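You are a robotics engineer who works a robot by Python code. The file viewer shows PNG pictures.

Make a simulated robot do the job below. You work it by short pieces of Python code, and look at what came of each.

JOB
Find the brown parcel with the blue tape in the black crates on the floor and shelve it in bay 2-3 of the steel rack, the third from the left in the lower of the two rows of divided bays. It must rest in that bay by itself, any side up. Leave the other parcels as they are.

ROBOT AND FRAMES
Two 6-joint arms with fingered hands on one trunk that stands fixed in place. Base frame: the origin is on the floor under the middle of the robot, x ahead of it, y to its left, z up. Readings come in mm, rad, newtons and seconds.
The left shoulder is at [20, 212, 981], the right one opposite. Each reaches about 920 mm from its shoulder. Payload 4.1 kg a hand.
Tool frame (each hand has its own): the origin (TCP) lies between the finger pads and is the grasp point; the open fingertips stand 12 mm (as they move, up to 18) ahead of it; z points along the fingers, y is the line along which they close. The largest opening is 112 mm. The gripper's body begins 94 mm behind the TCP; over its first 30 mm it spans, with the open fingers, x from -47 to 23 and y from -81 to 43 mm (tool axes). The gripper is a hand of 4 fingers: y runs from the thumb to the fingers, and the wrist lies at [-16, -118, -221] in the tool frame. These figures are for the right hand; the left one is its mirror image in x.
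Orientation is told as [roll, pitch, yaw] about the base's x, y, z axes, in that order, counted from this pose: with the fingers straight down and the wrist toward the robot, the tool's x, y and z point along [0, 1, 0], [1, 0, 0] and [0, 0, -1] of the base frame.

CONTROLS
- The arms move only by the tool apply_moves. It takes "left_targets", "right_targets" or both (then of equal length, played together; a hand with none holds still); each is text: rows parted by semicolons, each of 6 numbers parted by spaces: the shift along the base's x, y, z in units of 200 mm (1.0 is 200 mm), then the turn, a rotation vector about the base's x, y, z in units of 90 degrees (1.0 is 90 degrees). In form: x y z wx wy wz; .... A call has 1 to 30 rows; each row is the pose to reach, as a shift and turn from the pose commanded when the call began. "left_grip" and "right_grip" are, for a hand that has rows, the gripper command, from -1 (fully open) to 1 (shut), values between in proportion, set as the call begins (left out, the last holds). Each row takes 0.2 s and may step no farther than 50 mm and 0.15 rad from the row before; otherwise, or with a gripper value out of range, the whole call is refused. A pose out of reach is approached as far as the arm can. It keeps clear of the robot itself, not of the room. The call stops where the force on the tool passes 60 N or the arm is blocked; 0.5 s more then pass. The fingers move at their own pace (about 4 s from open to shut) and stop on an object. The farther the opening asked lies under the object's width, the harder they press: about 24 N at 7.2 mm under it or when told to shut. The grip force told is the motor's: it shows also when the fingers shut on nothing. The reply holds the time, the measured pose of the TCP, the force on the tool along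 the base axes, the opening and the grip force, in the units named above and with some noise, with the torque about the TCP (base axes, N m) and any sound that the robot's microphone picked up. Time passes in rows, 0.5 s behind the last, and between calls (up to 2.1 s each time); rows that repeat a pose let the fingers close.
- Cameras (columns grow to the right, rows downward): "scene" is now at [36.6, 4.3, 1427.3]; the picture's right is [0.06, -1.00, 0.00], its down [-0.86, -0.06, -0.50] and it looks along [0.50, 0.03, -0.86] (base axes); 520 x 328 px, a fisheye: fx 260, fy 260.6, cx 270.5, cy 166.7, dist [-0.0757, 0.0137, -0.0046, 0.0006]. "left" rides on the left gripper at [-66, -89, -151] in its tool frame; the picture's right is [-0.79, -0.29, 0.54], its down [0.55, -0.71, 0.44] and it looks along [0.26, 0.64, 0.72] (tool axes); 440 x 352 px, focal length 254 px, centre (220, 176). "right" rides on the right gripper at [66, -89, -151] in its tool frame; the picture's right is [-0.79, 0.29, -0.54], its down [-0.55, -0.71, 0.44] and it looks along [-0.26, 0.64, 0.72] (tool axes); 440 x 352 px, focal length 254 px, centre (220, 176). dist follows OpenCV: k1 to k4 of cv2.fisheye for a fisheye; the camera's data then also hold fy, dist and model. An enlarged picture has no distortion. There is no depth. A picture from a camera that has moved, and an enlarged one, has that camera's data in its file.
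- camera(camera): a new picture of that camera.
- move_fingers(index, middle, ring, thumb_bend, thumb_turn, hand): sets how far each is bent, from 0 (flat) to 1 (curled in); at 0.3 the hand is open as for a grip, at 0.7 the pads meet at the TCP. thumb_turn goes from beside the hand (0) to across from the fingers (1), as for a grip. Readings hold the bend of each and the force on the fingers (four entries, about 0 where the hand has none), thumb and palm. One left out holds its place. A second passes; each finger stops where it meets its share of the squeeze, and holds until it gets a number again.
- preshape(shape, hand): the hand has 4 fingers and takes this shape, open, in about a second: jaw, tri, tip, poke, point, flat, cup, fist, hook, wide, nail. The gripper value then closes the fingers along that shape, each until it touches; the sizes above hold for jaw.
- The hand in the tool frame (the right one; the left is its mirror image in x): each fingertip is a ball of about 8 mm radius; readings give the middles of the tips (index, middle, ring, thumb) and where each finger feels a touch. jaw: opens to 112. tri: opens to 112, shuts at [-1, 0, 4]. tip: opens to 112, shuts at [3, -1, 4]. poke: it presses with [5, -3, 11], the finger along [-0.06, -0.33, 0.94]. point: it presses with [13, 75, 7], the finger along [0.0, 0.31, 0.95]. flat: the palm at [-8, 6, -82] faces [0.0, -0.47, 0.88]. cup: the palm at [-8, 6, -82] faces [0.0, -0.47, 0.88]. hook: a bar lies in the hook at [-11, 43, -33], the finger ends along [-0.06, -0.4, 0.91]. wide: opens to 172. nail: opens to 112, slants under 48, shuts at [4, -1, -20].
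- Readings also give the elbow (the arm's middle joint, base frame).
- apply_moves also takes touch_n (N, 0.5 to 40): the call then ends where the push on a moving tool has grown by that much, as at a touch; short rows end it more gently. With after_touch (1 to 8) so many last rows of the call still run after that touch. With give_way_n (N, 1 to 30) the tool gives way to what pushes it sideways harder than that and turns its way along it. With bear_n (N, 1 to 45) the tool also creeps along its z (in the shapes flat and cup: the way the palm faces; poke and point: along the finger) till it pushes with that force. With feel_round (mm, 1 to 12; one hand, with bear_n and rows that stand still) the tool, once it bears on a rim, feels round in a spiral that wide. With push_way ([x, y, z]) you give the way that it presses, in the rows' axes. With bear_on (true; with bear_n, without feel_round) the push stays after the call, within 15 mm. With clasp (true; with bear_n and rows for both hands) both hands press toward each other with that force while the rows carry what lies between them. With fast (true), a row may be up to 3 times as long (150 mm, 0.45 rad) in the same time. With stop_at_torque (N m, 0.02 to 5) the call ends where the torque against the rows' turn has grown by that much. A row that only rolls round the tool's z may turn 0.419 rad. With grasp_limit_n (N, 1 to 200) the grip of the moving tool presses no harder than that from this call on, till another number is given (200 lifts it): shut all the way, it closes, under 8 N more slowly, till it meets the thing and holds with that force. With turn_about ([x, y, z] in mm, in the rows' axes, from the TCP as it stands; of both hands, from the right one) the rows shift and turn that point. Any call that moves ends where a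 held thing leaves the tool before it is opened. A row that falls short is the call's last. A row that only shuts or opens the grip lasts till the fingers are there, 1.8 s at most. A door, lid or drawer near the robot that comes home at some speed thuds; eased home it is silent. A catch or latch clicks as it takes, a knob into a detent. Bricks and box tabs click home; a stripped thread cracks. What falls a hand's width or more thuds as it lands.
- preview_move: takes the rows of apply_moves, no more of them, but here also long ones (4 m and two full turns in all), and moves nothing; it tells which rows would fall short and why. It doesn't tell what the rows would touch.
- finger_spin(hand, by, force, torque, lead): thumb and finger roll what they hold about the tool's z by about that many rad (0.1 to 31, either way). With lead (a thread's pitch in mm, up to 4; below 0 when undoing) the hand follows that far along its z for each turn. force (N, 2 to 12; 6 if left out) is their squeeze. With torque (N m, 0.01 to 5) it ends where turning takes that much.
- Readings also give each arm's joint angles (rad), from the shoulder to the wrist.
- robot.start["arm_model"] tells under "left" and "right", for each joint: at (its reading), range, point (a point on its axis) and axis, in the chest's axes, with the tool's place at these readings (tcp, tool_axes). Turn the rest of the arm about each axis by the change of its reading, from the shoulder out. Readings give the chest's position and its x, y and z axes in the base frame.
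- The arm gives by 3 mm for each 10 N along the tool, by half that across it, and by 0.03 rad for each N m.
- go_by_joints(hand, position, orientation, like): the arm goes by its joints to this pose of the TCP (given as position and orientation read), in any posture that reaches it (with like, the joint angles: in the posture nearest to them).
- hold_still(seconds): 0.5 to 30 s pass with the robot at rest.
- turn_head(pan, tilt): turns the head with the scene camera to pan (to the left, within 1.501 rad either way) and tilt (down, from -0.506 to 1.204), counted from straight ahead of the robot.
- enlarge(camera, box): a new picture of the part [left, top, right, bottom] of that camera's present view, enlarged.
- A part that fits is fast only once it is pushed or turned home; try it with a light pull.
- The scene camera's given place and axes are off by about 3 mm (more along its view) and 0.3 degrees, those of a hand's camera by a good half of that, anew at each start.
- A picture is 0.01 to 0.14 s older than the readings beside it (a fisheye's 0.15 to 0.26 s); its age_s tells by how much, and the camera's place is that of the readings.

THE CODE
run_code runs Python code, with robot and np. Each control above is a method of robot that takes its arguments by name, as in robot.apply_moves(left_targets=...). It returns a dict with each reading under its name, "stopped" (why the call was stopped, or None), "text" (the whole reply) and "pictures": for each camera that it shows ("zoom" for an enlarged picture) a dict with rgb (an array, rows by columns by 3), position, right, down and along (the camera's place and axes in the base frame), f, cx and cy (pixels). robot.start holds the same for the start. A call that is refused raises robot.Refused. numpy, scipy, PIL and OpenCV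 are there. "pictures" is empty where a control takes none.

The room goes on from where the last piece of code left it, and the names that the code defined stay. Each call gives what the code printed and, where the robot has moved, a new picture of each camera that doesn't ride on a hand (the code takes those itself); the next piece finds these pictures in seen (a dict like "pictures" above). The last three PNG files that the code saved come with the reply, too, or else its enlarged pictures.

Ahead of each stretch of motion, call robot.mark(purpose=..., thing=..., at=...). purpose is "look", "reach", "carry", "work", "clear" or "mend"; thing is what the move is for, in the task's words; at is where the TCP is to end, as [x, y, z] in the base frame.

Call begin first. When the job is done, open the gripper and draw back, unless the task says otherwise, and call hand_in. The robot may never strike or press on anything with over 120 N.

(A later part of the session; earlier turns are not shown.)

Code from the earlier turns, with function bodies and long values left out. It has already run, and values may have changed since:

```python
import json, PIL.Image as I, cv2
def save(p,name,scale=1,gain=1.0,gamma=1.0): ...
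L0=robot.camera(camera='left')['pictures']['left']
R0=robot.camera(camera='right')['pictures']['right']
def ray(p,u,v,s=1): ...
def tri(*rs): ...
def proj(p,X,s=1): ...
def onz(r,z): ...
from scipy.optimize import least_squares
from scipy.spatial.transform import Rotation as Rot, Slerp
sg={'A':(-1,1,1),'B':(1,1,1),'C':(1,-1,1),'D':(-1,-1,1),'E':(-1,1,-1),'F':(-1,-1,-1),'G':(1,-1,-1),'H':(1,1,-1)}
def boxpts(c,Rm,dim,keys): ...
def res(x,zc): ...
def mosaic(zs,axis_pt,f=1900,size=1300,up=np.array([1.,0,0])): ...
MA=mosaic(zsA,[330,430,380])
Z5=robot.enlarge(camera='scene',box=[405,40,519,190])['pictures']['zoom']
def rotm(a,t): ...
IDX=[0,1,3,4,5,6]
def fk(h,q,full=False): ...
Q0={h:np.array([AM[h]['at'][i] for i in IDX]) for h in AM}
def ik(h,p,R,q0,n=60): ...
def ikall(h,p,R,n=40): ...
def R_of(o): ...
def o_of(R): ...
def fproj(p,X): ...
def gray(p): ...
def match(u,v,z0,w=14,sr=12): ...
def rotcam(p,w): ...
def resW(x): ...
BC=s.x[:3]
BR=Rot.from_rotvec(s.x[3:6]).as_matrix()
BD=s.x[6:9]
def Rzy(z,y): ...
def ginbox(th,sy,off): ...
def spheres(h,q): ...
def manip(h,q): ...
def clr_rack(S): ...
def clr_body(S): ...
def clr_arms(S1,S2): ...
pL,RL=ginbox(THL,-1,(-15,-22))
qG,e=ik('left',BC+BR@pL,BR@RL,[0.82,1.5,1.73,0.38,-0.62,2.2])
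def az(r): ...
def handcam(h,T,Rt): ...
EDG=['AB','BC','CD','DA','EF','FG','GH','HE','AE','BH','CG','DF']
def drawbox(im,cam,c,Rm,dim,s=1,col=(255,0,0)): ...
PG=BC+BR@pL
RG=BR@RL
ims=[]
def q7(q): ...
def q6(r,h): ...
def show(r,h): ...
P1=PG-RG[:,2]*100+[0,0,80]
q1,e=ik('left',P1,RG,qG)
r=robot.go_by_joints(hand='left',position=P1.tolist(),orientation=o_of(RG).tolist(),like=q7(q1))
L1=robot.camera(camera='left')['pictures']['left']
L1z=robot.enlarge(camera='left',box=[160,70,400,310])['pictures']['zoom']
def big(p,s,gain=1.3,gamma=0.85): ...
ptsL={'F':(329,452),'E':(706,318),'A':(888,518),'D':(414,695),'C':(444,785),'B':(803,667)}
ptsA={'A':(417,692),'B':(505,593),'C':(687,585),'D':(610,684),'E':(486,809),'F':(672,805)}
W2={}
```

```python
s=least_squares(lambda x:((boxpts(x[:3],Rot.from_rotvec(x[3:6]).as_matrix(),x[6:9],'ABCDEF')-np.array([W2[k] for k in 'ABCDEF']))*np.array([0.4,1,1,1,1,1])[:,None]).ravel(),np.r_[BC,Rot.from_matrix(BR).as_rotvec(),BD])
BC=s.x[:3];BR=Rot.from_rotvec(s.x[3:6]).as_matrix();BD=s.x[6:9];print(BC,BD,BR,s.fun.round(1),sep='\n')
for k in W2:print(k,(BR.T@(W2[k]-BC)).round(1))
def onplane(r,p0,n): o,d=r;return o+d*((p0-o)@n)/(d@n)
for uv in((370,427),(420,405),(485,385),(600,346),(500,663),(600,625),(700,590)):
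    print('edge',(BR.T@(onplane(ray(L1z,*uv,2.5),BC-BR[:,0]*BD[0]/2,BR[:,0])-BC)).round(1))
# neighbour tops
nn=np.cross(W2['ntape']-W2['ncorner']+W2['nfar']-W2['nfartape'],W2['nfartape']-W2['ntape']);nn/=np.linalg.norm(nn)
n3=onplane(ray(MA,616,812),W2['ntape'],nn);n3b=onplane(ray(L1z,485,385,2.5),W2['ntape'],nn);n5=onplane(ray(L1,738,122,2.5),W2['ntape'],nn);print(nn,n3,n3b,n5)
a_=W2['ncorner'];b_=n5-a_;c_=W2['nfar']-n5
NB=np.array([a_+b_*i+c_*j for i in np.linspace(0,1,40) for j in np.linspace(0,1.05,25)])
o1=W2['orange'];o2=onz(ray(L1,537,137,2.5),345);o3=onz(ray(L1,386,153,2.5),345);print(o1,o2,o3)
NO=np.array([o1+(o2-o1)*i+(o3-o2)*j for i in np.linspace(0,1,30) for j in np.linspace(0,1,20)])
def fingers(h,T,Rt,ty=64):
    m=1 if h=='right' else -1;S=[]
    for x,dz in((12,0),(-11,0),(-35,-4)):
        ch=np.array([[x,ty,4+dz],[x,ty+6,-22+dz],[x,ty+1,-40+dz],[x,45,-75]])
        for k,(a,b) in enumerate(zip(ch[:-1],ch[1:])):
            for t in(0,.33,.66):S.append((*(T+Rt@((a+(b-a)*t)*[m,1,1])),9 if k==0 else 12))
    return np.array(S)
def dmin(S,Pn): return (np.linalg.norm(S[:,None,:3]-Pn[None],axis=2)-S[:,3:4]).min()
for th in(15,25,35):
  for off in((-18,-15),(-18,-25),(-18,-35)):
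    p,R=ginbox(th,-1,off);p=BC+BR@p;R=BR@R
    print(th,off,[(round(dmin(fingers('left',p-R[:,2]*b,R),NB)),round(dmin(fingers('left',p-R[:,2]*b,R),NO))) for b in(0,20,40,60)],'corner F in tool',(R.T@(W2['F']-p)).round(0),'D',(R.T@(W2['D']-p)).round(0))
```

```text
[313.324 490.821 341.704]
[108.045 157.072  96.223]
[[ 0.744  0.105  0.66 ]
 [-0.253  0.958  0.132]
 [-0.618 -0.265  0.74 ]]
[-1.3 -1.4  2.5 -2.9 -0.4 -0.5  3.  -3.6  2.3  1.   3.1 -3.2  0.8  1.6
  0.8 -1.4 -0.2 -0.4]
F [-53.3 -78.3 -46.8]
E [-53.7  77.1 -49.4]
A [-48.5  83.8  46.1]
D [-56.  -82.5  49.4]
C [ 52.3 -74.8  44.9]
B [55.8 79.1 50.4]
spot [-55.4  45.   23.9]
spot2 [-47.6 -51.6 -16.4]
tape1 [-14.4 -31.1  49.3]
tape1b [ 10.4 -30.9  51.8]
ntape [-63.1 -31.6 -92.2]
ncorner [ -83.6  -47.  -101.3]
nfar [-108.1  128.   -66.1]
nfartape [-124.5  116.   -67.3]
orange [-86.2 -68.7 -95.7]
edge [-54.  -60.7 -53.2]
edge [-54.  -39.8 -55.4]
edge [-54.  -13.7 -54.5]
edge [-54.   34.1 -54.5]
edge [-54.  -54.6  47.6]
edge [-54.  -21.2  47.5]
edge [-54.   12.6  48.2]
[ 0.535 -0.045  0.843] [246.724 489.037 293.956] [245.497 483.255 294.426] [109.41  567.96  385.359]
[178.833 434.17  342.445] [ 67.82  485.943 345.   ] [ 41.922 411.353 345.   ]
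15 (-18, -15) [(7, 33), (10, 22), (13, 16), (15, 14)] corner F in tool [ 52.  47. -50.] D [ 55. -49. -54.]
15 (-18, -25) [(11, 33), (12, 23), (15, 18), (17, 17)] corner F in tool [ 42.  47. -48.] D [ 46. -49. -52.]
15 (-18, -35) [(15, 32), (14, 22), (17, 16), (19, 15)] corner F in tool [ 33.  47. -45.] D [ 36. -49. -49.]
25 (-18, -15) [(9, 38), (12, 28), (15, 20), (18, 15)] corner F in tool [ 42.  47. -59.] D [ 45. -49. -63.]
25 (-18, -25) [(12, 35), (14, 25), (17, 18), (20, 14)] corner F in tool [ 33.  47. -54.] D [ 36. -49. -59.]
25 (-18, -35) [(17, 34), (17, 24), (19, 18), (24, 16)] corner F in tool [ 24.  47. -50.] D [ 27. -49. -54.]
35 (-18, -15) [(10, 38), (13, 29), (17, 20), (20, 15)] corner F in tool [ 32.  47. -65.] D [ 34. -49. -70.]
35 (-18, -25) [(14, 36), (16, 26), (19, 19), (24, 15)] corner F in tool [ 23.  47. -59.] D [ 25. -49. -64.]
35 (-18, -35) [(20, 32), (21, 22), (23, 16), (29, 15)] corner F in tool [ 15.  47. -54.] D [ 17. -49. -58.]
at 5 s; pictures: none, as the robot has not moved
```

```python
T0=np.array(robot.start['right_position']);Rr0=R_of(robot.start['right_orientation'])
def intool(uv,x):
    return (Rr0.T@(onplane(ray(R0,*uv,2),T0+Rr0[:,0]*x,Rr0[:,0])-T0)).round(0)
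for n,uv,x in(('tip',(440,324),12),('jointdisc',(479,277),21),('joint',(492,296),12),('prox',(548,262),12),('thumbtip',(340,668),0),('thumb disc',(362,608),10),('thumb ball',(470,560),0),('thumb base',(635,410),0)): print(n,intool(uv,x))
print('disc',Rr0.T@(tri(ray(R0,490,294,2),ray(Z5,396,690,2))[0]-T0))
print('tip',Rr0.T@(tri(ray(R0,440,324,2),ray(Z5,380,713,2))[0]-T0))
print('ball',Rr0.T@(tri(ray(R0,478,555,2),ray(Z5,436,712,2))[0]-T0))
print('ttip',Rr0.T@(tri(ray(R0,340,668,2),ray(Z5,405,789,2))[0]-T0))
print('tjoint',Rr0.T@(tri(ray(R0,385,632,2),ray(Z5,419,760,2))[0]-T0))
print('tbase',Rr0.T@(tri(ray(R0,635,410,2),ray(Z5,468,640,2))[0]-T0))
save(Z5['rgb'][265:410,175:300],'hand.png',7,1.6,0.8)
```

```text
tip [12. 74. 15.]
jointdisc [ 21.  59. -34.]
joint [ 12.  58. -31.]
prox [ 12.  49. -64.]
thumbtip [  0. -67.  11.]
thumb disc [ 10. -56. -14.]
thumb ball [  0. -43. -44.]
thumb base [  0. -17. -92.]
disc [ 10.152  59.422 -29.257]
tip [ 17.631  47.145 -11.457]
ball [ 10.629 -50.804 -67.061]
ttip [  3.041 -70.238  -6.513]
tjoint [  5.506 -63.116 -31.273]
tbase [  18.918  -40.49  -113.97 ]
at 5 s; pictures: hand.png
```

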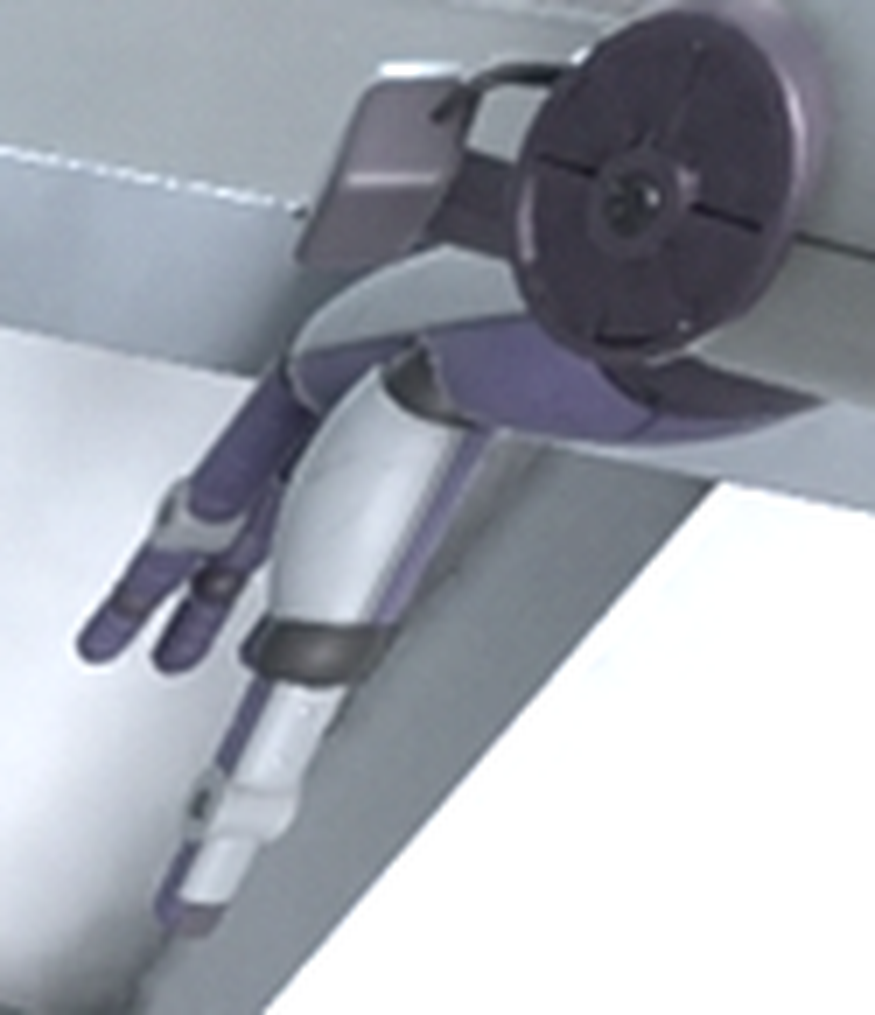

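```python
CMD={'left':(P1.copy(),RG.copy()),'right':(T0.copy(),Rr0.copy())}
def rows(h,poses):
    p0,R0_=CMD[h]
    return '; '.join(' '.join('%.5f'%v for v in np.r_[(p-p0)/200,Rot.from_matrix(R@R0_.T).as_rotvec()/(np.pi/2)]) for p,R in poses)
def move(left=None,right=None,**kw):
    a={}
    for h,ps in(('left',left),('right',right)):
        if ps is not None:a[h+'_targets']=rows(h,ps)
    r=robot.apply_moves(**a,**kw)
    for h,ps in(('left',left),('right',right)):
        if ps is not None:
            CMD[h]=(ps[-1][0].copy(),ps[-1][1].copy()) if not r['stopped'] else (np.array(r[h+'_position']),R_of(r[h+'_orientation']))
    return r
def bez(Ps,t):
    Ps=[np.array(p,float) for p in Ps]
    while len(Ps)>1:Ps=[a+(b-a)*t for a,b in zip(Ps[:-1],Ps[1:])]
    return Ps[0]
def slerp(Ra,Rb,t): return Rot.from_rotvec(Rot.from_matrix(Rb@Ra.T).as_rotvec()*t).as_matrix()@Ra
def ease(n): return [0.5-0.5*np.cos(np.pi*(i+1)/n) for i in range(n)]
def curve(Ps,Ra,Rb,n): return [(bez(Ps,t),slerp(Ra,Rb,t)) for t in ease(n)]
pL,RL=ginbox(12,-1,(-31,-23));pL[2]=-2
PG2=BC+BR@pL;RG2=BR@RL
P2=PG2-RG2[:,2]*52
path=curve([P1,P2-RG2[:,2]*35+[0,0,10],P2],RG,RG2,7)
q=q1
for p,R in path+[(PG2-RG2[:,2]*25,RG2),(PG2,RG2)]:
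    q,e=ik('left',p,R,q);F_=fingers('left',p,R,70);S=spheres('left',q)
    print(p.round(0),q.round(2),round(manip('left',q),2),round(dmin(F_,NB)),round(dmin(F_,NO)),'ymax',round((S[:,1]+S[:,3]).max()))
for dz in(30,60,100,140):
    q,e=ik('left',PG2+[-0.3*dz,-0.1*dz,dz],RG2,q);print(dz,q,manip('left',q))
print(robot.preview_move(left_targets=rows('left',path+[(PG2,RG2)]))['text'])
```

```text
[225. 450. 509.] [ 0.91  1.16  2.33  0.16 -0.81  2.28] 0.35 105 102 ymax 580
[225. 458. 487.] [ 0.96  1.19  2.25  0.11 -0.74  2.25] 0.36 83 81 ymax 588
[227. 468. 459.] [ 1.01  1.23  2.15  0.04 -0.64  2.22] 0.35 55 56 ymax 596
[232. 475. 433.] [ 1.04  1.27  2.04 -0.03 -0.53  2.22] 0.32 33 33 ymax 600
[239. 478. 414.] [ 1.06  1.3   1.95 -0.11 -0.44  2.25] 0.28 16 20 ymax 600
[245. 479. 403.] [ 1.06  1.32  1.9  -0.17 -0.39  2.28] 0.25 10 14 ymax 600
[248. 479. 400.] [ 1.06  1.33  1.88 -0.19 -0.37  2.29] 0.24 8 11 ymax 601
[268. 478. 382.] [ 1.03  1.38  1.79 -0.17 -0.33  2.32] 0.22 5 8 ymax 600
[287. 476. 365.] [ 0.99  1.43  1.7  -0.16 -0.29  2.34] 0.2 2 18 ymax 599
30 [ 0.993  1.349  1.826 -0.144 -0.337  2.321] 0.22210833759290038
60 [ 0.994  1.272  1.939 -0.131 -0.374  2.306] 0.2444700335594367
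100 [ 0.995  1.17   2.08  -0.12  -0.412  2.293] 0.26740723199363275
140 [ 0.997  1.066  2.209 -0.115 -0.437  2.286] 0.2813230920057058
every row is in reach
left fingertips at the last pose, as now bent (base frame): [[247.0, 480.0, 315.0], [248.0, 457.0, 317.0], [246.0, 434.0, 323.0], [330.0, 485.0, 412.0]]
at 5 s; pictures: scene
```

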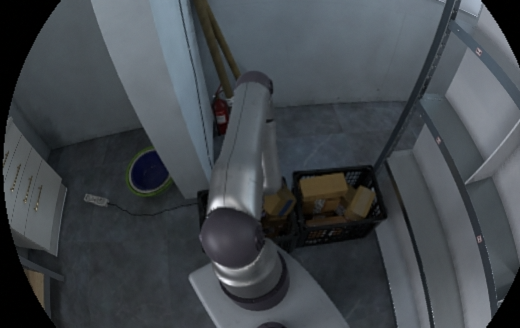

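```python
pL,RL=ginbox(12,-1,(-31,-25));pL[2]=-2
PG2=BC+BR@pL;RG2=BR@RL
P2=PG2-RG2[:,2]*52
path=curve([P1,P2-RG2[:,2]*35+[0,0,10],P2],RG,RG2,9)
robot.mark(purpose='reach',thing='brown parcel with the blue tape',at=PG2.round(0).tolist())
r=robot.preshape(shape='wide',hand='left');show(r,'left')
gv=lambda w:1-2*w/172
r=move(left=path,left_grip=gv(122));show(r,'left')
L2=robot.camera(camera='left')['pictures']['left']
im=drawbox(big(L2,2.5),L2,BC,BR,BD,2.5)
for k in 'ABCDEF': cv2.circle(im,tuple(proj(L2,W2[k],2.5)[0].astype(int).tolist()),4,(0,255,0),1)
Tn=np.array(r['left_position']);Rn=R_of(r['left_orientation'])
for t in r['left_fingertips']: cv2.circle(im,tuple(proj(L2,Tn+Rn@t,2.5)[0].astype(int).tolist()),4,(255,255,0),1)
save(im,'l2.png')
```

```text
t 5.9 stopped None
  left position [225.0, 447.4, 517.9]
  left orientation [-0.083, 0.841, -2.976]
  left force [0.1, -1.0, -0.3]
  left ft_torque [0.02, 0.01, 0.01]
  left gripper_width 170.7
  left grip_force 0.0
  left bend [0.13, 0.15, 0.12, 0.0, 1.0]
  left finger forces [0.1, 0.0, 0.0, 0.0, 0.0, 0.0]
  left fingertips [[-14.8, 92.5, -18.8], [10.7, 91.2, -17.3], [37.1, 91.6, -21.2], [1.5, -91.9, -16.6]]
  left joint angles [0.887, 1.147, 0.0, 2.361, 0.176, -0.84, 2.295]
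t 8.0 stopped None
  left position [247.2, 477.4, 399.8]
  left orientation [0.188, 0.833, -2.946]
  left force [0.2, 0.4, 0.4]
  left ft_torque [-0.02, 0.03, -0.02]
  left gripper_width 121.1
  left grip_force 0.0
  left bend [0.28, 0.27, 0.27, 0.38, 0.97]
  left finger forces [0.0, 0.0, 0.0, 0.1, 0.0, 0.1]
  left fingertips [[-12.1, 67.8, 1.2], [10.8, 69.2, 1.0], [35.7, 69.3, -2.1], [0.3, -69.6, -1.0]]
  left joint angles [1.059, 1.33, 0.0, 1.888, -0.173, -0.386, 2.285]
["left joints allow a turn about the tool's z of: [5.585, -0.175]"]
at 8 s; pictures: scene, l2.png
```

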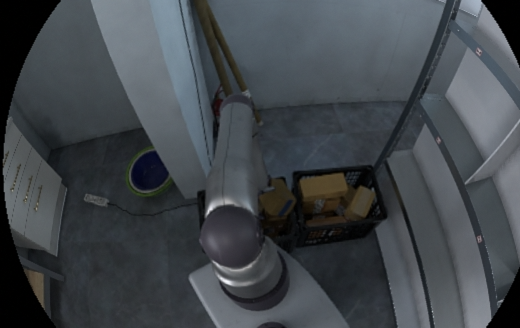

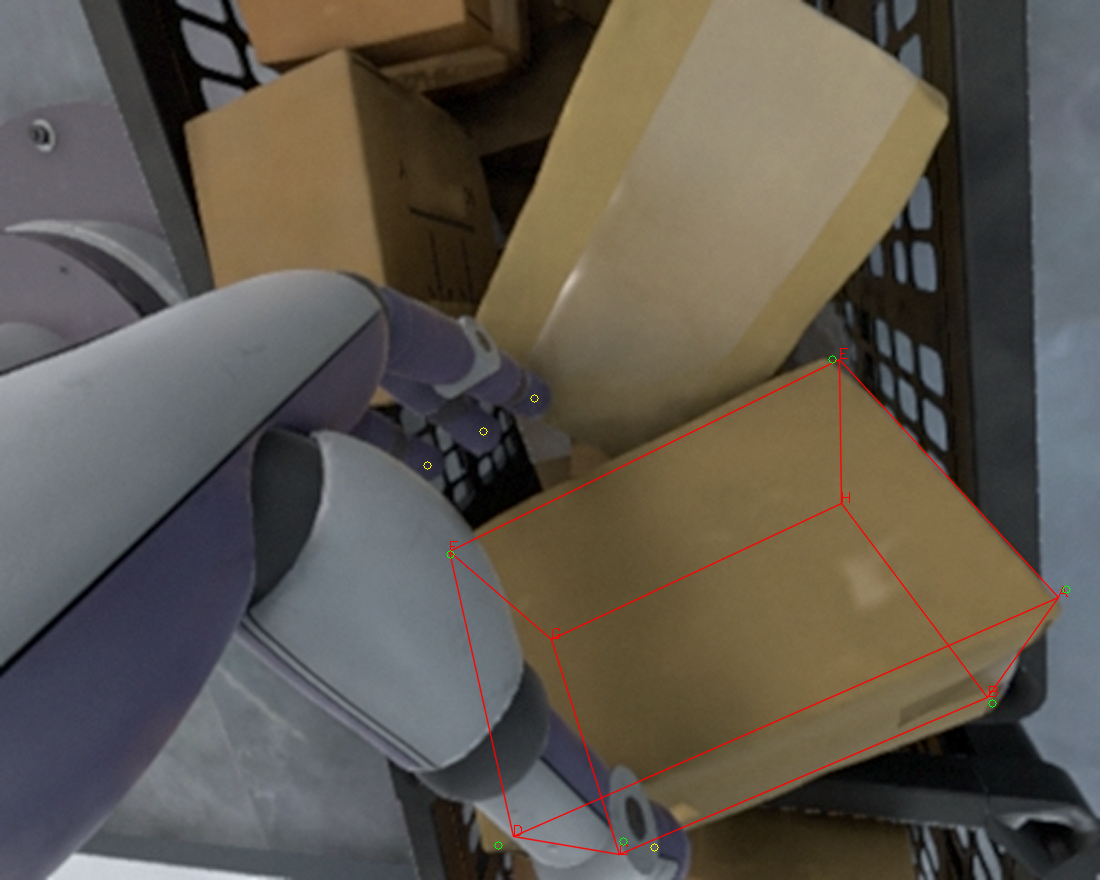

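```python
obs={'A':[(MA,417,692,1),(L1z,888,518,2.5),(L2,1061,606,2.5)],
'E':[(MA,486,809,1),(L1z,706,318,2.5),(L2,829,356,2.5)],
'B':[(MA,505,593,1),(L1z,803,667,2.5),(L2,990,712,2.5)],
'D':[(MA,610,684,1),(L1z,414,695,2.5),(L2,488,846,2.5)],
'F':[(MA,672,805,1),(L1z,329,452,2.5)],'C':[(MA,687,585,1),(L1z,444,785,2.5)],
'spot':[(MA,471,724,1),(L1z,746,492,2.5),(L2,868,583,2.5)],
'tape2':[(MA,511,631,1),(L1z,742,647,2.5),(L2,898,729,2.5)],
'tape1b':[(MA,595,619,1),(L1z,561,722,2.5),(L2,699,817,2.5)],
'nfar':[(MA,399,880,1),(L1z,836,135,2.5),(L2,948,120,2.5)]}
keys=list(obs)
def camadj(p,x):
    if p is MA: w,t=x[:3],x[3:6]
    else:
        Rt=RG if p is L1z else RG2; w,t=Rt@x[6:9],Rt@x[9:12]
    c=rotcam(p,w);c['position']=p['position']+t;return c
def resB(x):
    o=[x[:3]/0.004,x[3:6]/3,x[6:9]/0.0025,x[9:12]/1.7]
    for i,k in enumerate(keys):
        for p,u,v,s_ in obs[k]:o.append((proj(camadj(p,x),x[12+3*i:15+3*i],s_)[0]-[u,v])/2.5)
    return np.concatenate(o)
x0=np.r_[np.zeros(12),np.concatenate([tri(*[ray(*o_) for o_ in obs[k]])[0] for k in keys])]
s=least_squares(resB,x0,x_scale='jac');print(s.x[:12],np.abs(s.fun).max())
W3={k:s.x[12+3*i:15+3*i] for i,k in enumerate(keys)}
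for k in keys:print(k,W3[k].round(1),'tool at grasp',(RG2.T@(W3[k]-PG2)).round(1))
nf=np.cross(W3['A']-W3['F'],W3['E']-W3['D']);nf/=np.linalg.norm(nf)
for uv in((475,528),(540,494),(620,453),(700,417)):print('edge',(RG2.T@(onplane(ray(camadj(L2,s.x),*uv,2.5),(W3['E']+W3['F'])/2,nf)-PG2)).round(1))
```

```text
[ 0.002  0.001  0.002 -1.165  0.639 -0.068  0.     0.    -0.     0.189
 -0.23   0.363] 0.957585673855192
A [308.4 583.8 400.2] tool at grasp [-102.6  -54.3  -11.3]
E [245.7 570.2 326.5] tool at grasp [-102.1   43.3   -9. ]
B [389.2 556.9 336. ] tool at grasp [-80.3 -56.6  92.9]
D [292.2 433.3 438.7] tool at grasp [ 50.6 -52.2 -41.6]
F [232.  424.2 366.8] tool at grasp [ 47.1  41.9 -38.8]
C [369.3 413.1 369.2] tool at grasp [ 65.5 -49.   63.1]
spot [287.1 548.2 395.3] tool at grasp [-69.2 -32.  -22.3]
tape2 [349.4 532.2 375.8] tool at grasp [-52.6 -56.4  38.1]
tape1b [345.1 465.1 392.2] tool at grasp [ 15.7 -56.9  27.3]
nfar [199.  626.1 341.7] tool at grasp [-157.8   55.5  -56.7]
edge [ 32.8  45.9 -35.8]
edge [  6.2  46.4 -30.5]
edge [-25.7  46.7 -24.2]
edge [-55.8  44.9 -18.2]
at 8 s; pictures: none, as the robot has not moved
```

```python
s2=least_squares(lambda x:((boxpts(x[:3],Rot.from_rotvec(x[3:6]).as_matrix(),x[6:9],'ABCDEF')-np.array([W3[k] for k in 'ABCDEF']))).ravel(),np.r_[BC,Rot.from_matrix(BR).as_rotvec(),BD])
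BC=s2.x[:3];BR=Rot.from_rotvec(s2.x[3:6]).as_matrix();BD=s2.x[6:9];print(BC,BD)
BP={k:BR.T@(W3[k]-BC) for k in W3}
PG3=PG2+RG2@[0,-4,-4]
path=curve([P2,P2+RG2@[0,-4,12],PG3-RG2[:,2]*25,PG3],RG2,RG2,6)
robot.mark(purpose='reach',thing='brown parcel with the blue tape',at=PG3.round(0).tolist())
r=move(left=path,touch_n=4);show(r,'left')
L3=robot.camera(camera='left')['pictures']['left']
save(drawbox(big(L3,2.5),L3,BC,BR,BD,2.5),'l3.png')
if not r['stopped'] and max(r['left_finger forces'])<1:
    r=move(left=[CMD['left']],left_grip=1);show(r,'left')
    L4=robot.camera(camera='left')['pictures']['left']
    save(drawbox(big(L4,2.5),L4,BC,BR,BD,2.5),'l4.png')
```

```text
[308.959 490.892 350.208] [105.308 152.386  95.282]
t 9.7 stopped stopped in row 4 (left hand): the force on the tool changed by as much as was asked; the commanded pose now lies on the row's line, as far along as the tool got
  left position [264.1, 476.8, 392.3]
  left orientation [0.185, 0.833, -2.946]
  left force [-0.1, 0.3, 0.8]
  left ft_torque [0.04, 0.0, 0.0]
  left gripper_width 123.1
  left grip_force 0.1
  left bend [0.29, 0.27, 0.27, 0.38, 0.97]
  left finger forces [0.3, 0.1, 0.0, 0.0, 0.0, 0.1]
  left fingertips [[-10.9, 68.4, 0.6], [10.8, 69.2, 1.0], [35.7, 69.3, -2.1], [0.3, -69.6, -1.0]]
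  left joint angles [1.026, 1.354, 0.0, 1.836, -0.155, -0.358, 2.3]
["left joints allow a turn about the tool's z of: [5.585, 0.0]", "stopped in row 4 (left hand): the force on the tool changed by as much as was asked; the commanded pose now lies on the row's line, as far along as the tool got"]
at 10 s; pictures: scene, l3.png
```

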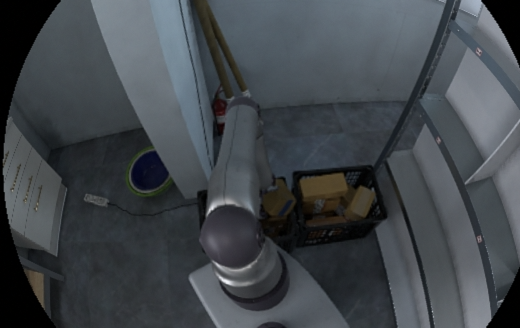

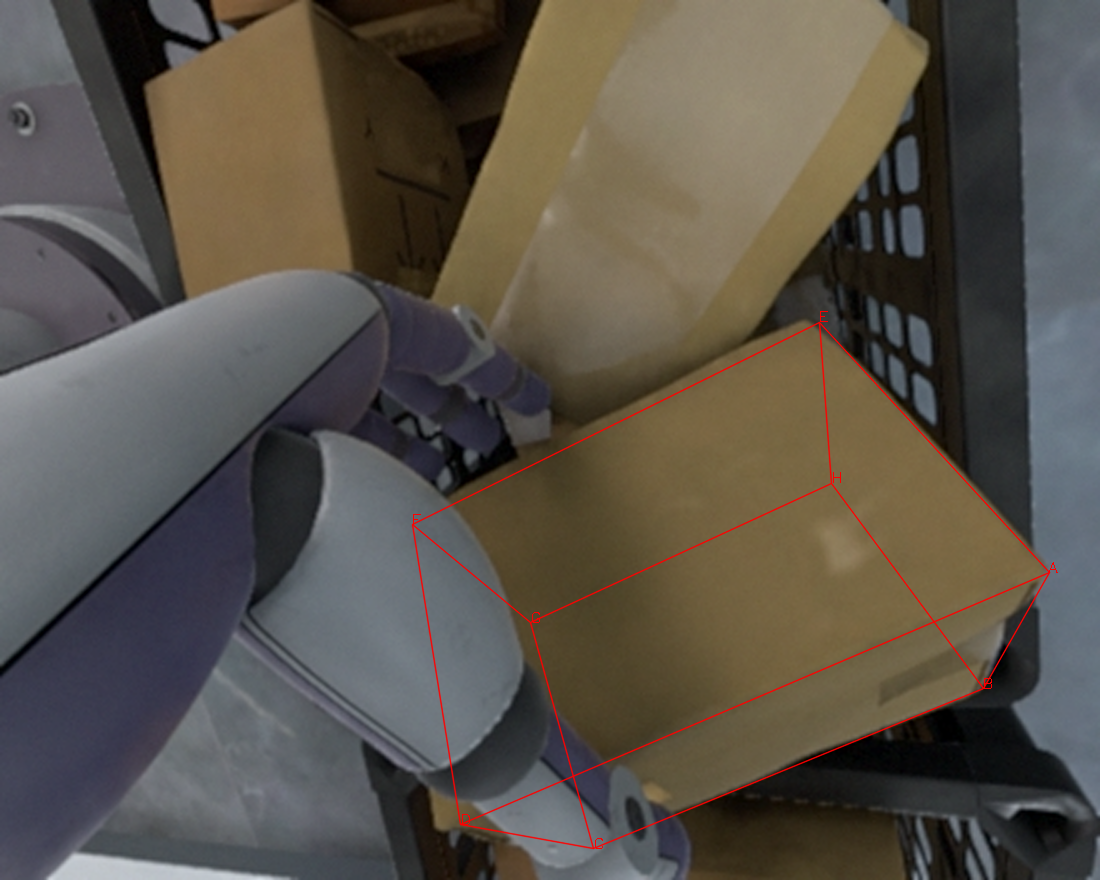

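```python
print(r['text'])
XB=s.x.copy();MAc=camadj(MA,XB)
print('nfar',proj(L3,W3['nfar'],2.5),proj(L2,W3['nfar'],2.5))
Tn=np.array(r['left_position']);Rn=R_of(r['left_orientation'])
print('now rel grasp',RG2.T@(Tn-PG3))
for n,a,b in(('ntape',(402,312),(635,869)),('ncorner',(353,272),(645,903)),('nfar',(836,135),(399,880)),('orange',(303,295),(667,901))):
    X,e=tri(ray(L1z,*a,2.5),ray(MAc,*b));W3[n]=X;print(n,X,e,RG2.T@(X-PG3))
# neighbour end edge as intersection of two planes
def plane(p,a,b,s_):
    o,d1=ray(p,*a,s_);_,d2=ray(p,*b,s_);n=np.cross(d1,d2);return o,n/np.linalg.norm(n)
pl=plane(MAc,(614,813),(635,869),1)
for uv in((353,272),(402,312),(445,350),(485,385)):
    X=onplane(ray(L1z,*uv,2.5),*pl);print(X,RG2.T@(X-PG3),proj(L2,X,2.5),proj(L3,X,2.5))
L3z=robot.enlarge(camera='left',box=[140,100,290,220])['pictures']['zoom']
save(big(L3z,2.5,1.8),'l3z.png')
Sx=robot.camera(camera='scene')['pictures']['scene'];u0,v0=fproj(Sx,[260,470,360]).astype(int).tolist()
Z7=robot.enlarge(camera='scene',box=[u0-26,v0-26,u0+26,v0+26])['pictures']['zoom'];save(big(Z7,2,1.8),'z7.png')
```

```text
t: 9.7
left_position: [264.1, 476.8, 392.3]
left_orientation: [0.185, 0.833, -2.946]
left_force: [-0.1, 0.3, 0.8]
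left_ft_torque: [0.04, 0.0, 0.0]
left_gripper_width: 123.1
left_grip_force: 0.1
left_shape: wide
left_bend: [0.29, 0.27, 0.27, 0.38, 0.97]
left_finger forces: [0.3, 0.1, 0.0, 0.0, 0.0, 0.1]
left_fingertips: [[-10.9, 68.4, 0.6], [10.8, 69.2, 1.0], [35.7, 69.3, -2.1], [0.3, -69.6, -1.0]]
left_joint angles: [1.026, 1.354, 0.0, 1.836, -0.155, -0.358, 2.3]
left_elbow: [214.5, 524.1, 914.3]
right_position: [485.7, -299.5, 1137.0]
right_orientation: [0.0, 0.0, -0.188]
right_force: [0.0, -1.1, -0.6]
right_ft_torque: [0.01, 0.01, -0.01]
right_gripper_width: 111.5
right_grip_force: 0.1
right_shape: jaw
right_bend: [0.3, 0.3, 0.3, 0.3, 0.97]
right_finger forces: [0.0, 0.1, 0.1, 0.0, 0.0, 0.1]
right_fingertips: [[11.9, 63.7, 3.6], [-10.8, 64.4, 3.8], [-34.1, 63.5, 0.0], [0.4, -64.0, 2.0]]
right_joint angles: [-0.288, 0.058, 0.0, 1.735, -0.73, 0.922, 0.682]
right_elbow: [72.3, -322.8, 1333.5]
left joints allow a turn about the tool's z of: [5.585, 0.0]
chest position: [0.6, -0.6, 980.8]
chest axes: [[1.0, 0.0, 0.0], [0.0, 1.0, 0.0], [0.0, 0.0, 1.0]]
head pan, tilt: [1.0, 1.0]
stopped in row 4 (left hand): the force on the tool changed by as much as was asked; the commanded pose now lies on the row's line, as far along as the tool got
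nfar [[937.723  62.247]] [[948.091 122.194]]
now rel grasp [ -0.041  -1.093 -30.102]
ntape [199.643 464.927 327.167] [0.4, 0.4] [ -0.144  91.185 -34.858]
ncorner [177.16  454.378 336.145] [0.1, 0.1] [ 10.316 100.774 -57.13 ]
nfar [198.911 626.658 340.618] [0.5, 0.5] [-158.54    60.327  -52.087]
orange [176.725 435.229 347.232] [0.3, 0.3] [ 30.703  95.393 -63.85 ]
[177.28  453.981 332.198] [ 10.197 103.667 -54.415] [[454.613 368.375]] [[426.869 336.158]]
[199.299 464.902 326.329] [ -0.247  92.035 -34.562] [[512.73  398.105]] [[487.825 367.723]]
[220.15  474.51  322.818] [ -9.143  79.604 -17.077] [[563.342 427.7  ]] [[540.709 398.855]]
[239.99  483.738 319.238] [-17.724  67.941  -0.285] [[610.884 455.045]] [[590.363 427.626]]
at 10 s; pictures: l3z.png, z7.png
```

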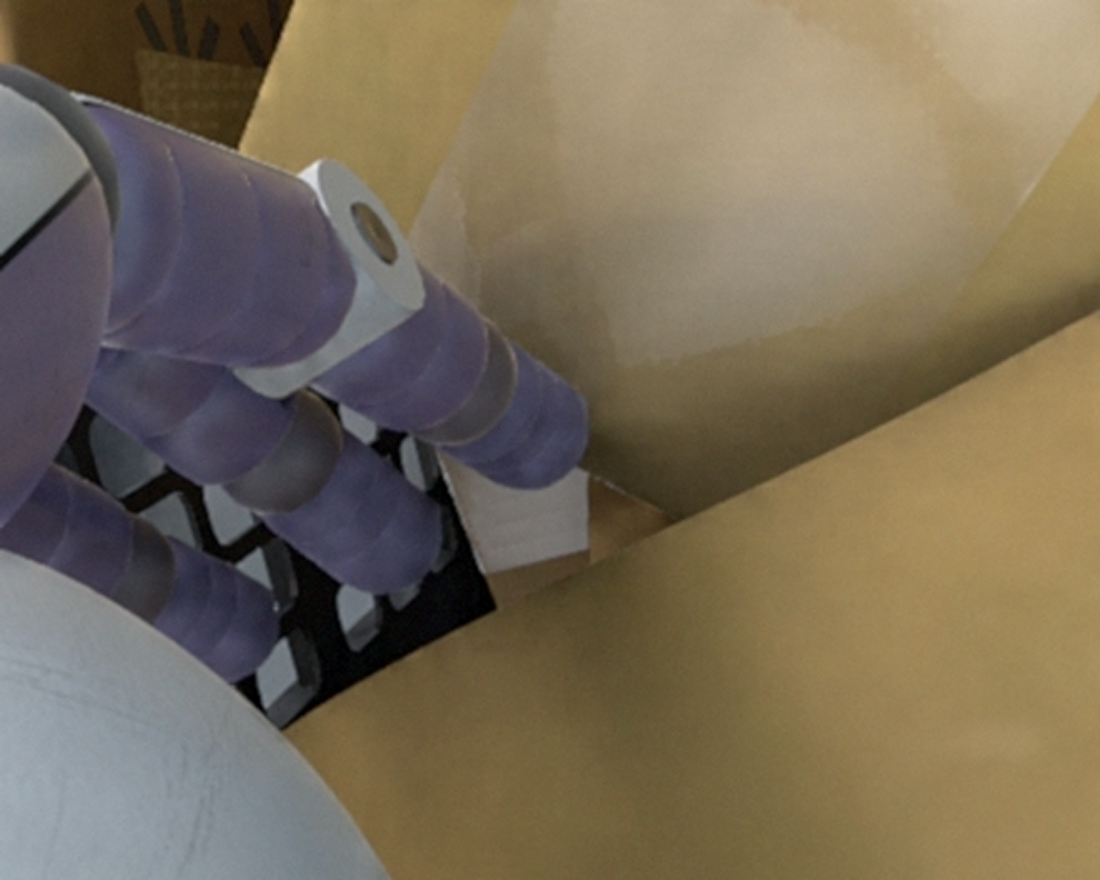

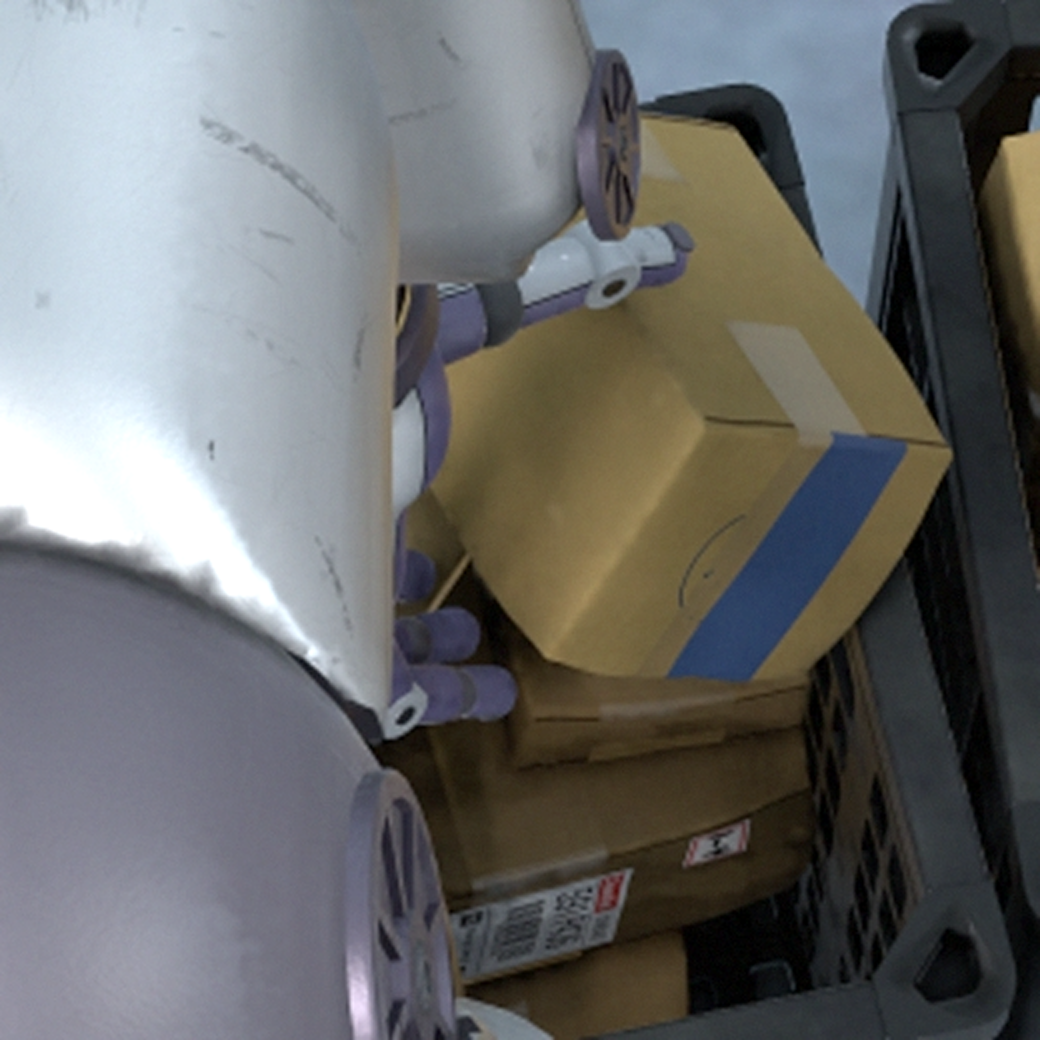

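```python
CMD['left']=(Tn.copy(),RG2.copy())
PG4=PG3+RG2@[11,-2,-1]
path=curve([Tn,Tn+RG2@[10,-2,2],PG4-RG2[:,2]*18,PG4],RG2,RG2,6)
robot.mark(purpose='reach',thing='brown parcel with the blue tape',at=PG4.round(0).tolist())
r=move(left=path,left_grip=gv(116),touch_n=6);show(r,'left')
print('rel',RG2.T@(np.array(r['left_position'])-PG4))
L3=robot.camera(camera='left')['pictures']['left']
save(drawbox(big(L3,2.5),L3,BC,BR,BD,2.5),'l3.png')
Z7=robot.enlarge(camera='scene',box=[u0-26,v0-26,u0+26,v0+26])['pictures']['zoom'];save(big(Z7,2,1.8),'z7.png')
```

```text
t 11.7 stopped None
  left position [282.6, 463.6, 375.7]
  left orientation [0.195, 0.828, -2.943]
  left force [-4.5, 1.1, 0.5]
  left ft_torque [-0.02, 0.05, -0.01]
  left gripper_width 117.2
  left grip_force 0.1
  left bend [0.28, 0.29, 0.29, 0.38, 0.97]
  left finger forces [3.8, 0.1, 0.0, 0.1, 0.6, 0.0]
  left fingertips [[-11.8, 66.9, 2.0], [11.3, 66.2, 3.2], [33.9, 66.3, -0.9], [-1.1, -66.2, 1.1]]
  left joint angles [0.974, 1.407, 0.0, 1.765, -0.117, -0.332, 2.314]
['left_touch: [[-12.5, 48.7, -27.6], -, -, [-2.0, -50.4, -30.5]]', "left joints allow a turn about the tool's z of: [5.585, 0.0]"]
rel [ 0.809  2.725 -3.639]
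at 12 s; pictures: scene, l3.png, z7.png
```

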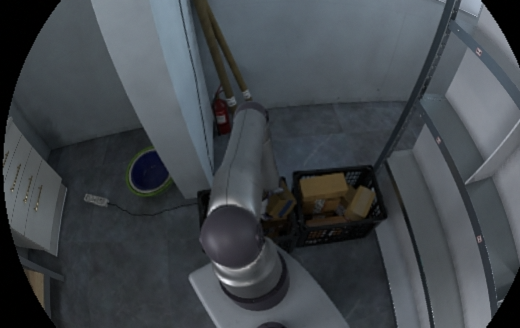

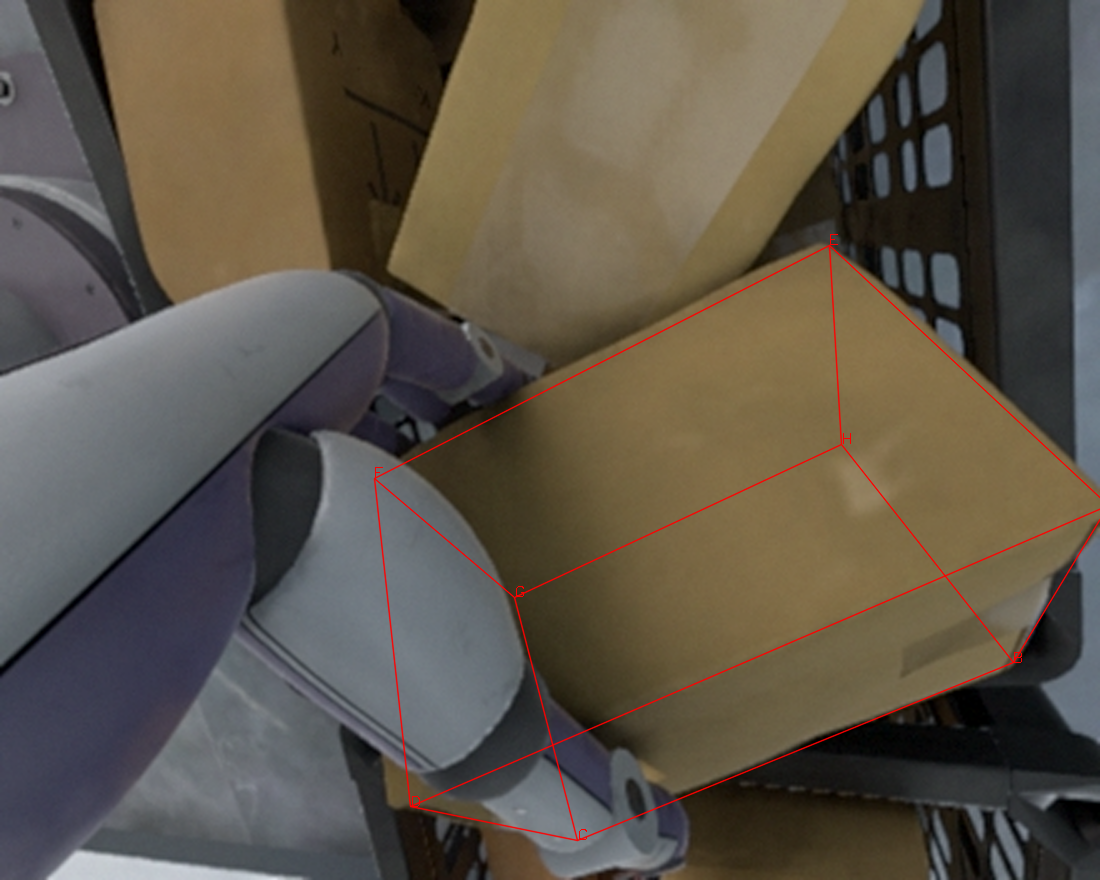

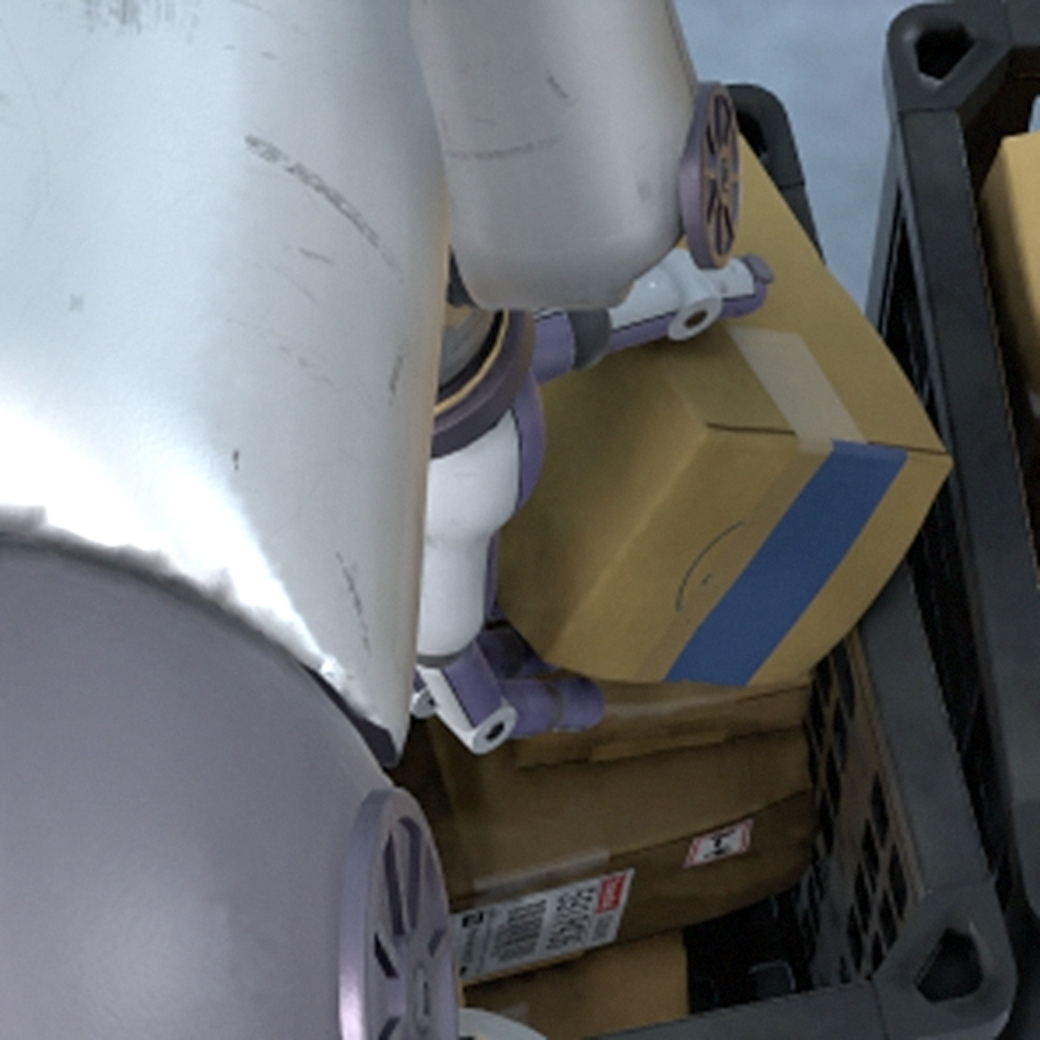

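```python
r=move(left=[(PG4+RG2@[0,1,-1],RG2)],left_grip=1);show(r,'left')
L4=robot.camera(camera='left')['pictures']['left']
save(drawbox(big(L4,2.5),L4,BC,BR,BD,2.5),'l4.png')
Z7=robot.enlarge(camera='scene',box=[u0-26,v0-26,u0+26,v0+26])['pictures']['zoom'];save(big(Z7,2,1.8),'z7.png')
```

```text
t 12.5 stopped None
  left position [282.6, 464.5, 373.0]
  left orientation [0.195, 0.828, -2.943]
  left force [-3.6, 1.0, -0.3]
  left ft_torque [0.0, 0.07, 0.02]
  left gripper_width 112.3
  left grip_force 0.1
  left bend [0.27, 0.35, 0.33, 0.38, 0.97]
  left finger forces [3.7, 0.1, 0.1, 0.0, 0.3, 0.0]
  left fingertips [[-11.8, 66.9, 2.0], [11.1, 56.6, 3.9], [33.6, 59.1, -0.3], [-0.7, -68.6, -0.1]]
  left joint angles [0.976, 1.408, 0.0, 1.765, -0.115, -0.333, 2.313]
['left_touch: [[-12.3, 48.1, -26.9], -, -, -]', "left joints allow a turn about the tool's z of: [5.585, 0.0]"]
at 12 s; pictures: scene, l4.png, z7.png
```

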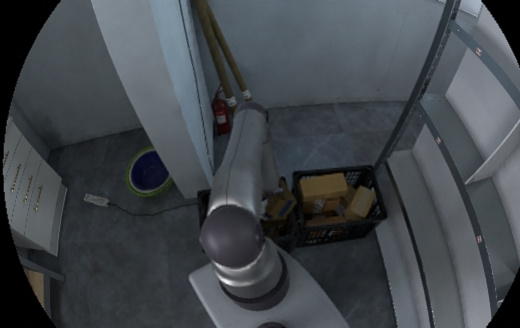

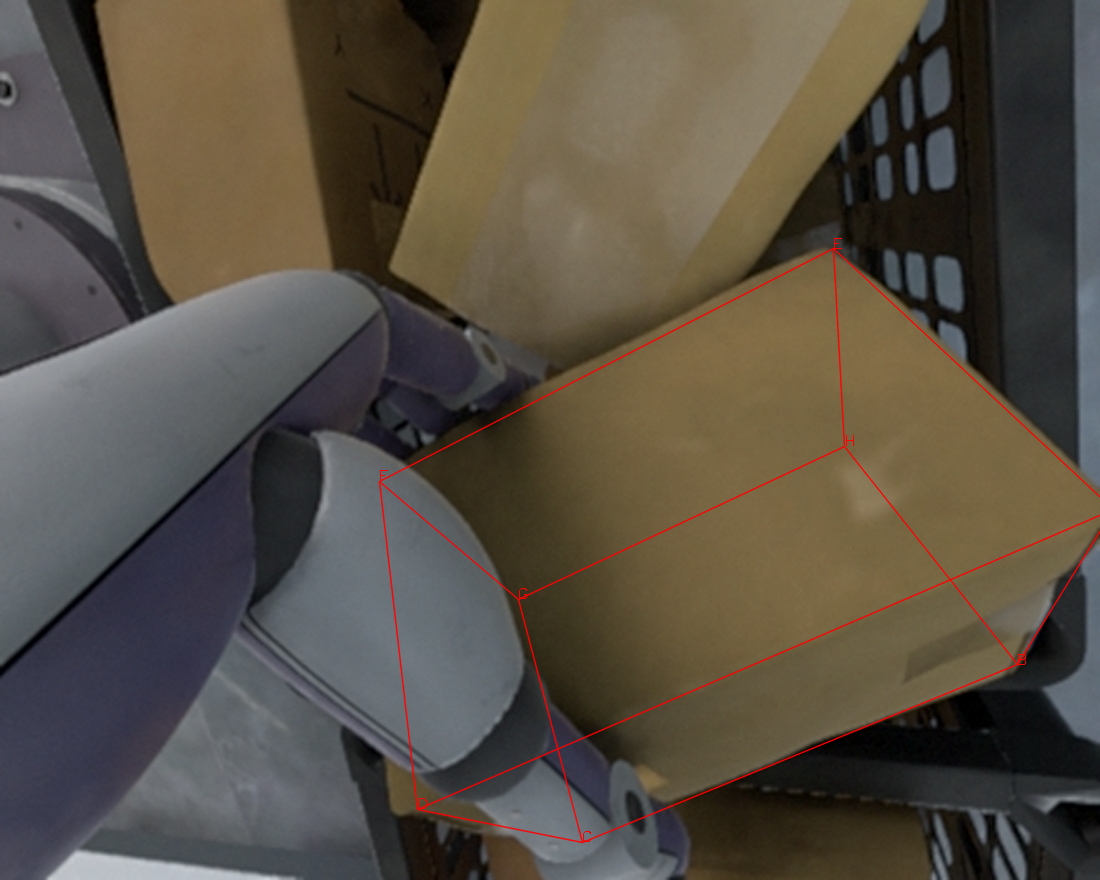

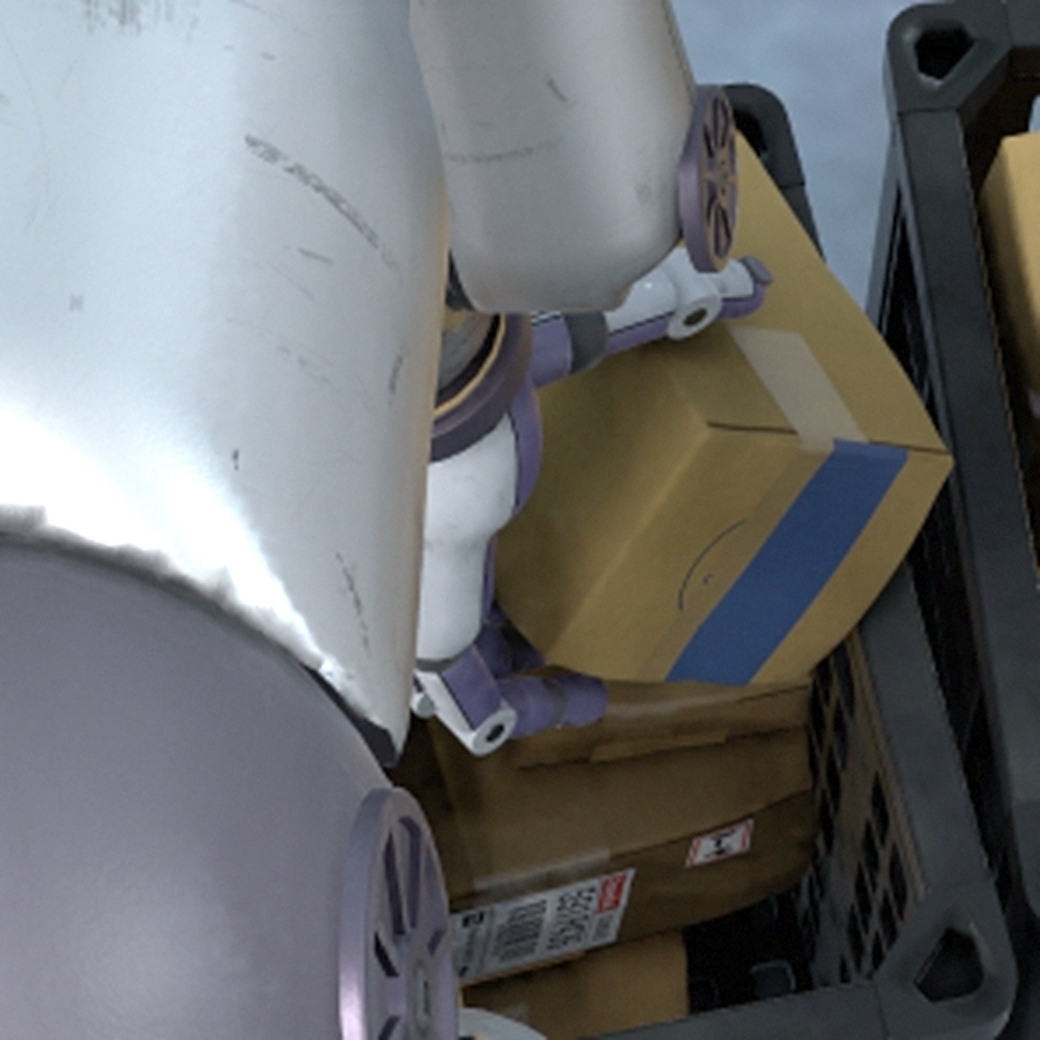

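```python
r=robot.hold_still(seconds=0.5);show(r,'left')
L4=robot.camera(camera='left')['pictures']['left']
save(drawbox(big(L4,2.5),L4,BC,BR,BD,2.5),'l4.png')
Z7=robot.enlarge(camera='scene',box=[u0-26,v0-26,u0+26,v0+26])['pictures']['zoom'];save(big(Z7,2,1.8),'z7.png')
```

```text
t 13.0 stopped None
  left position [282.4, 464.5, 373.0]
  left orientation [0.195, 0.828, -2.945]
  left force [-3.2, -0.6, 0.4]
  left ft_torque [-0.01, -0.01, 0.02]
  left gripper_width 110.2
  left grip_force 24.0
  left bend [0.29, 0.37, 0.36, 0.36, 0.98]
  left finger forces [11.0, 2.8, 1.7, 0.0, 14.1, 0.0]
  left fingertips [[-11.7, 65.1, 2.8], [11.2, 53.5, 4.6], [32.9, 55.3, -0.4], [0.1, -65.8, 1.0]]
  left joint angles [0.977, 1.408, 0.0, 1.765, -0.113, -0.333, 2.311]
['left_touch: [[-10.6, 47.8, -26.9], [11.1, 48.8, 4.0], [33.1, 48.9, -0.3], [-0.6, -52.3, -30.5]]']
at 13 s; pictures: scene, l4.png, z7.png
```

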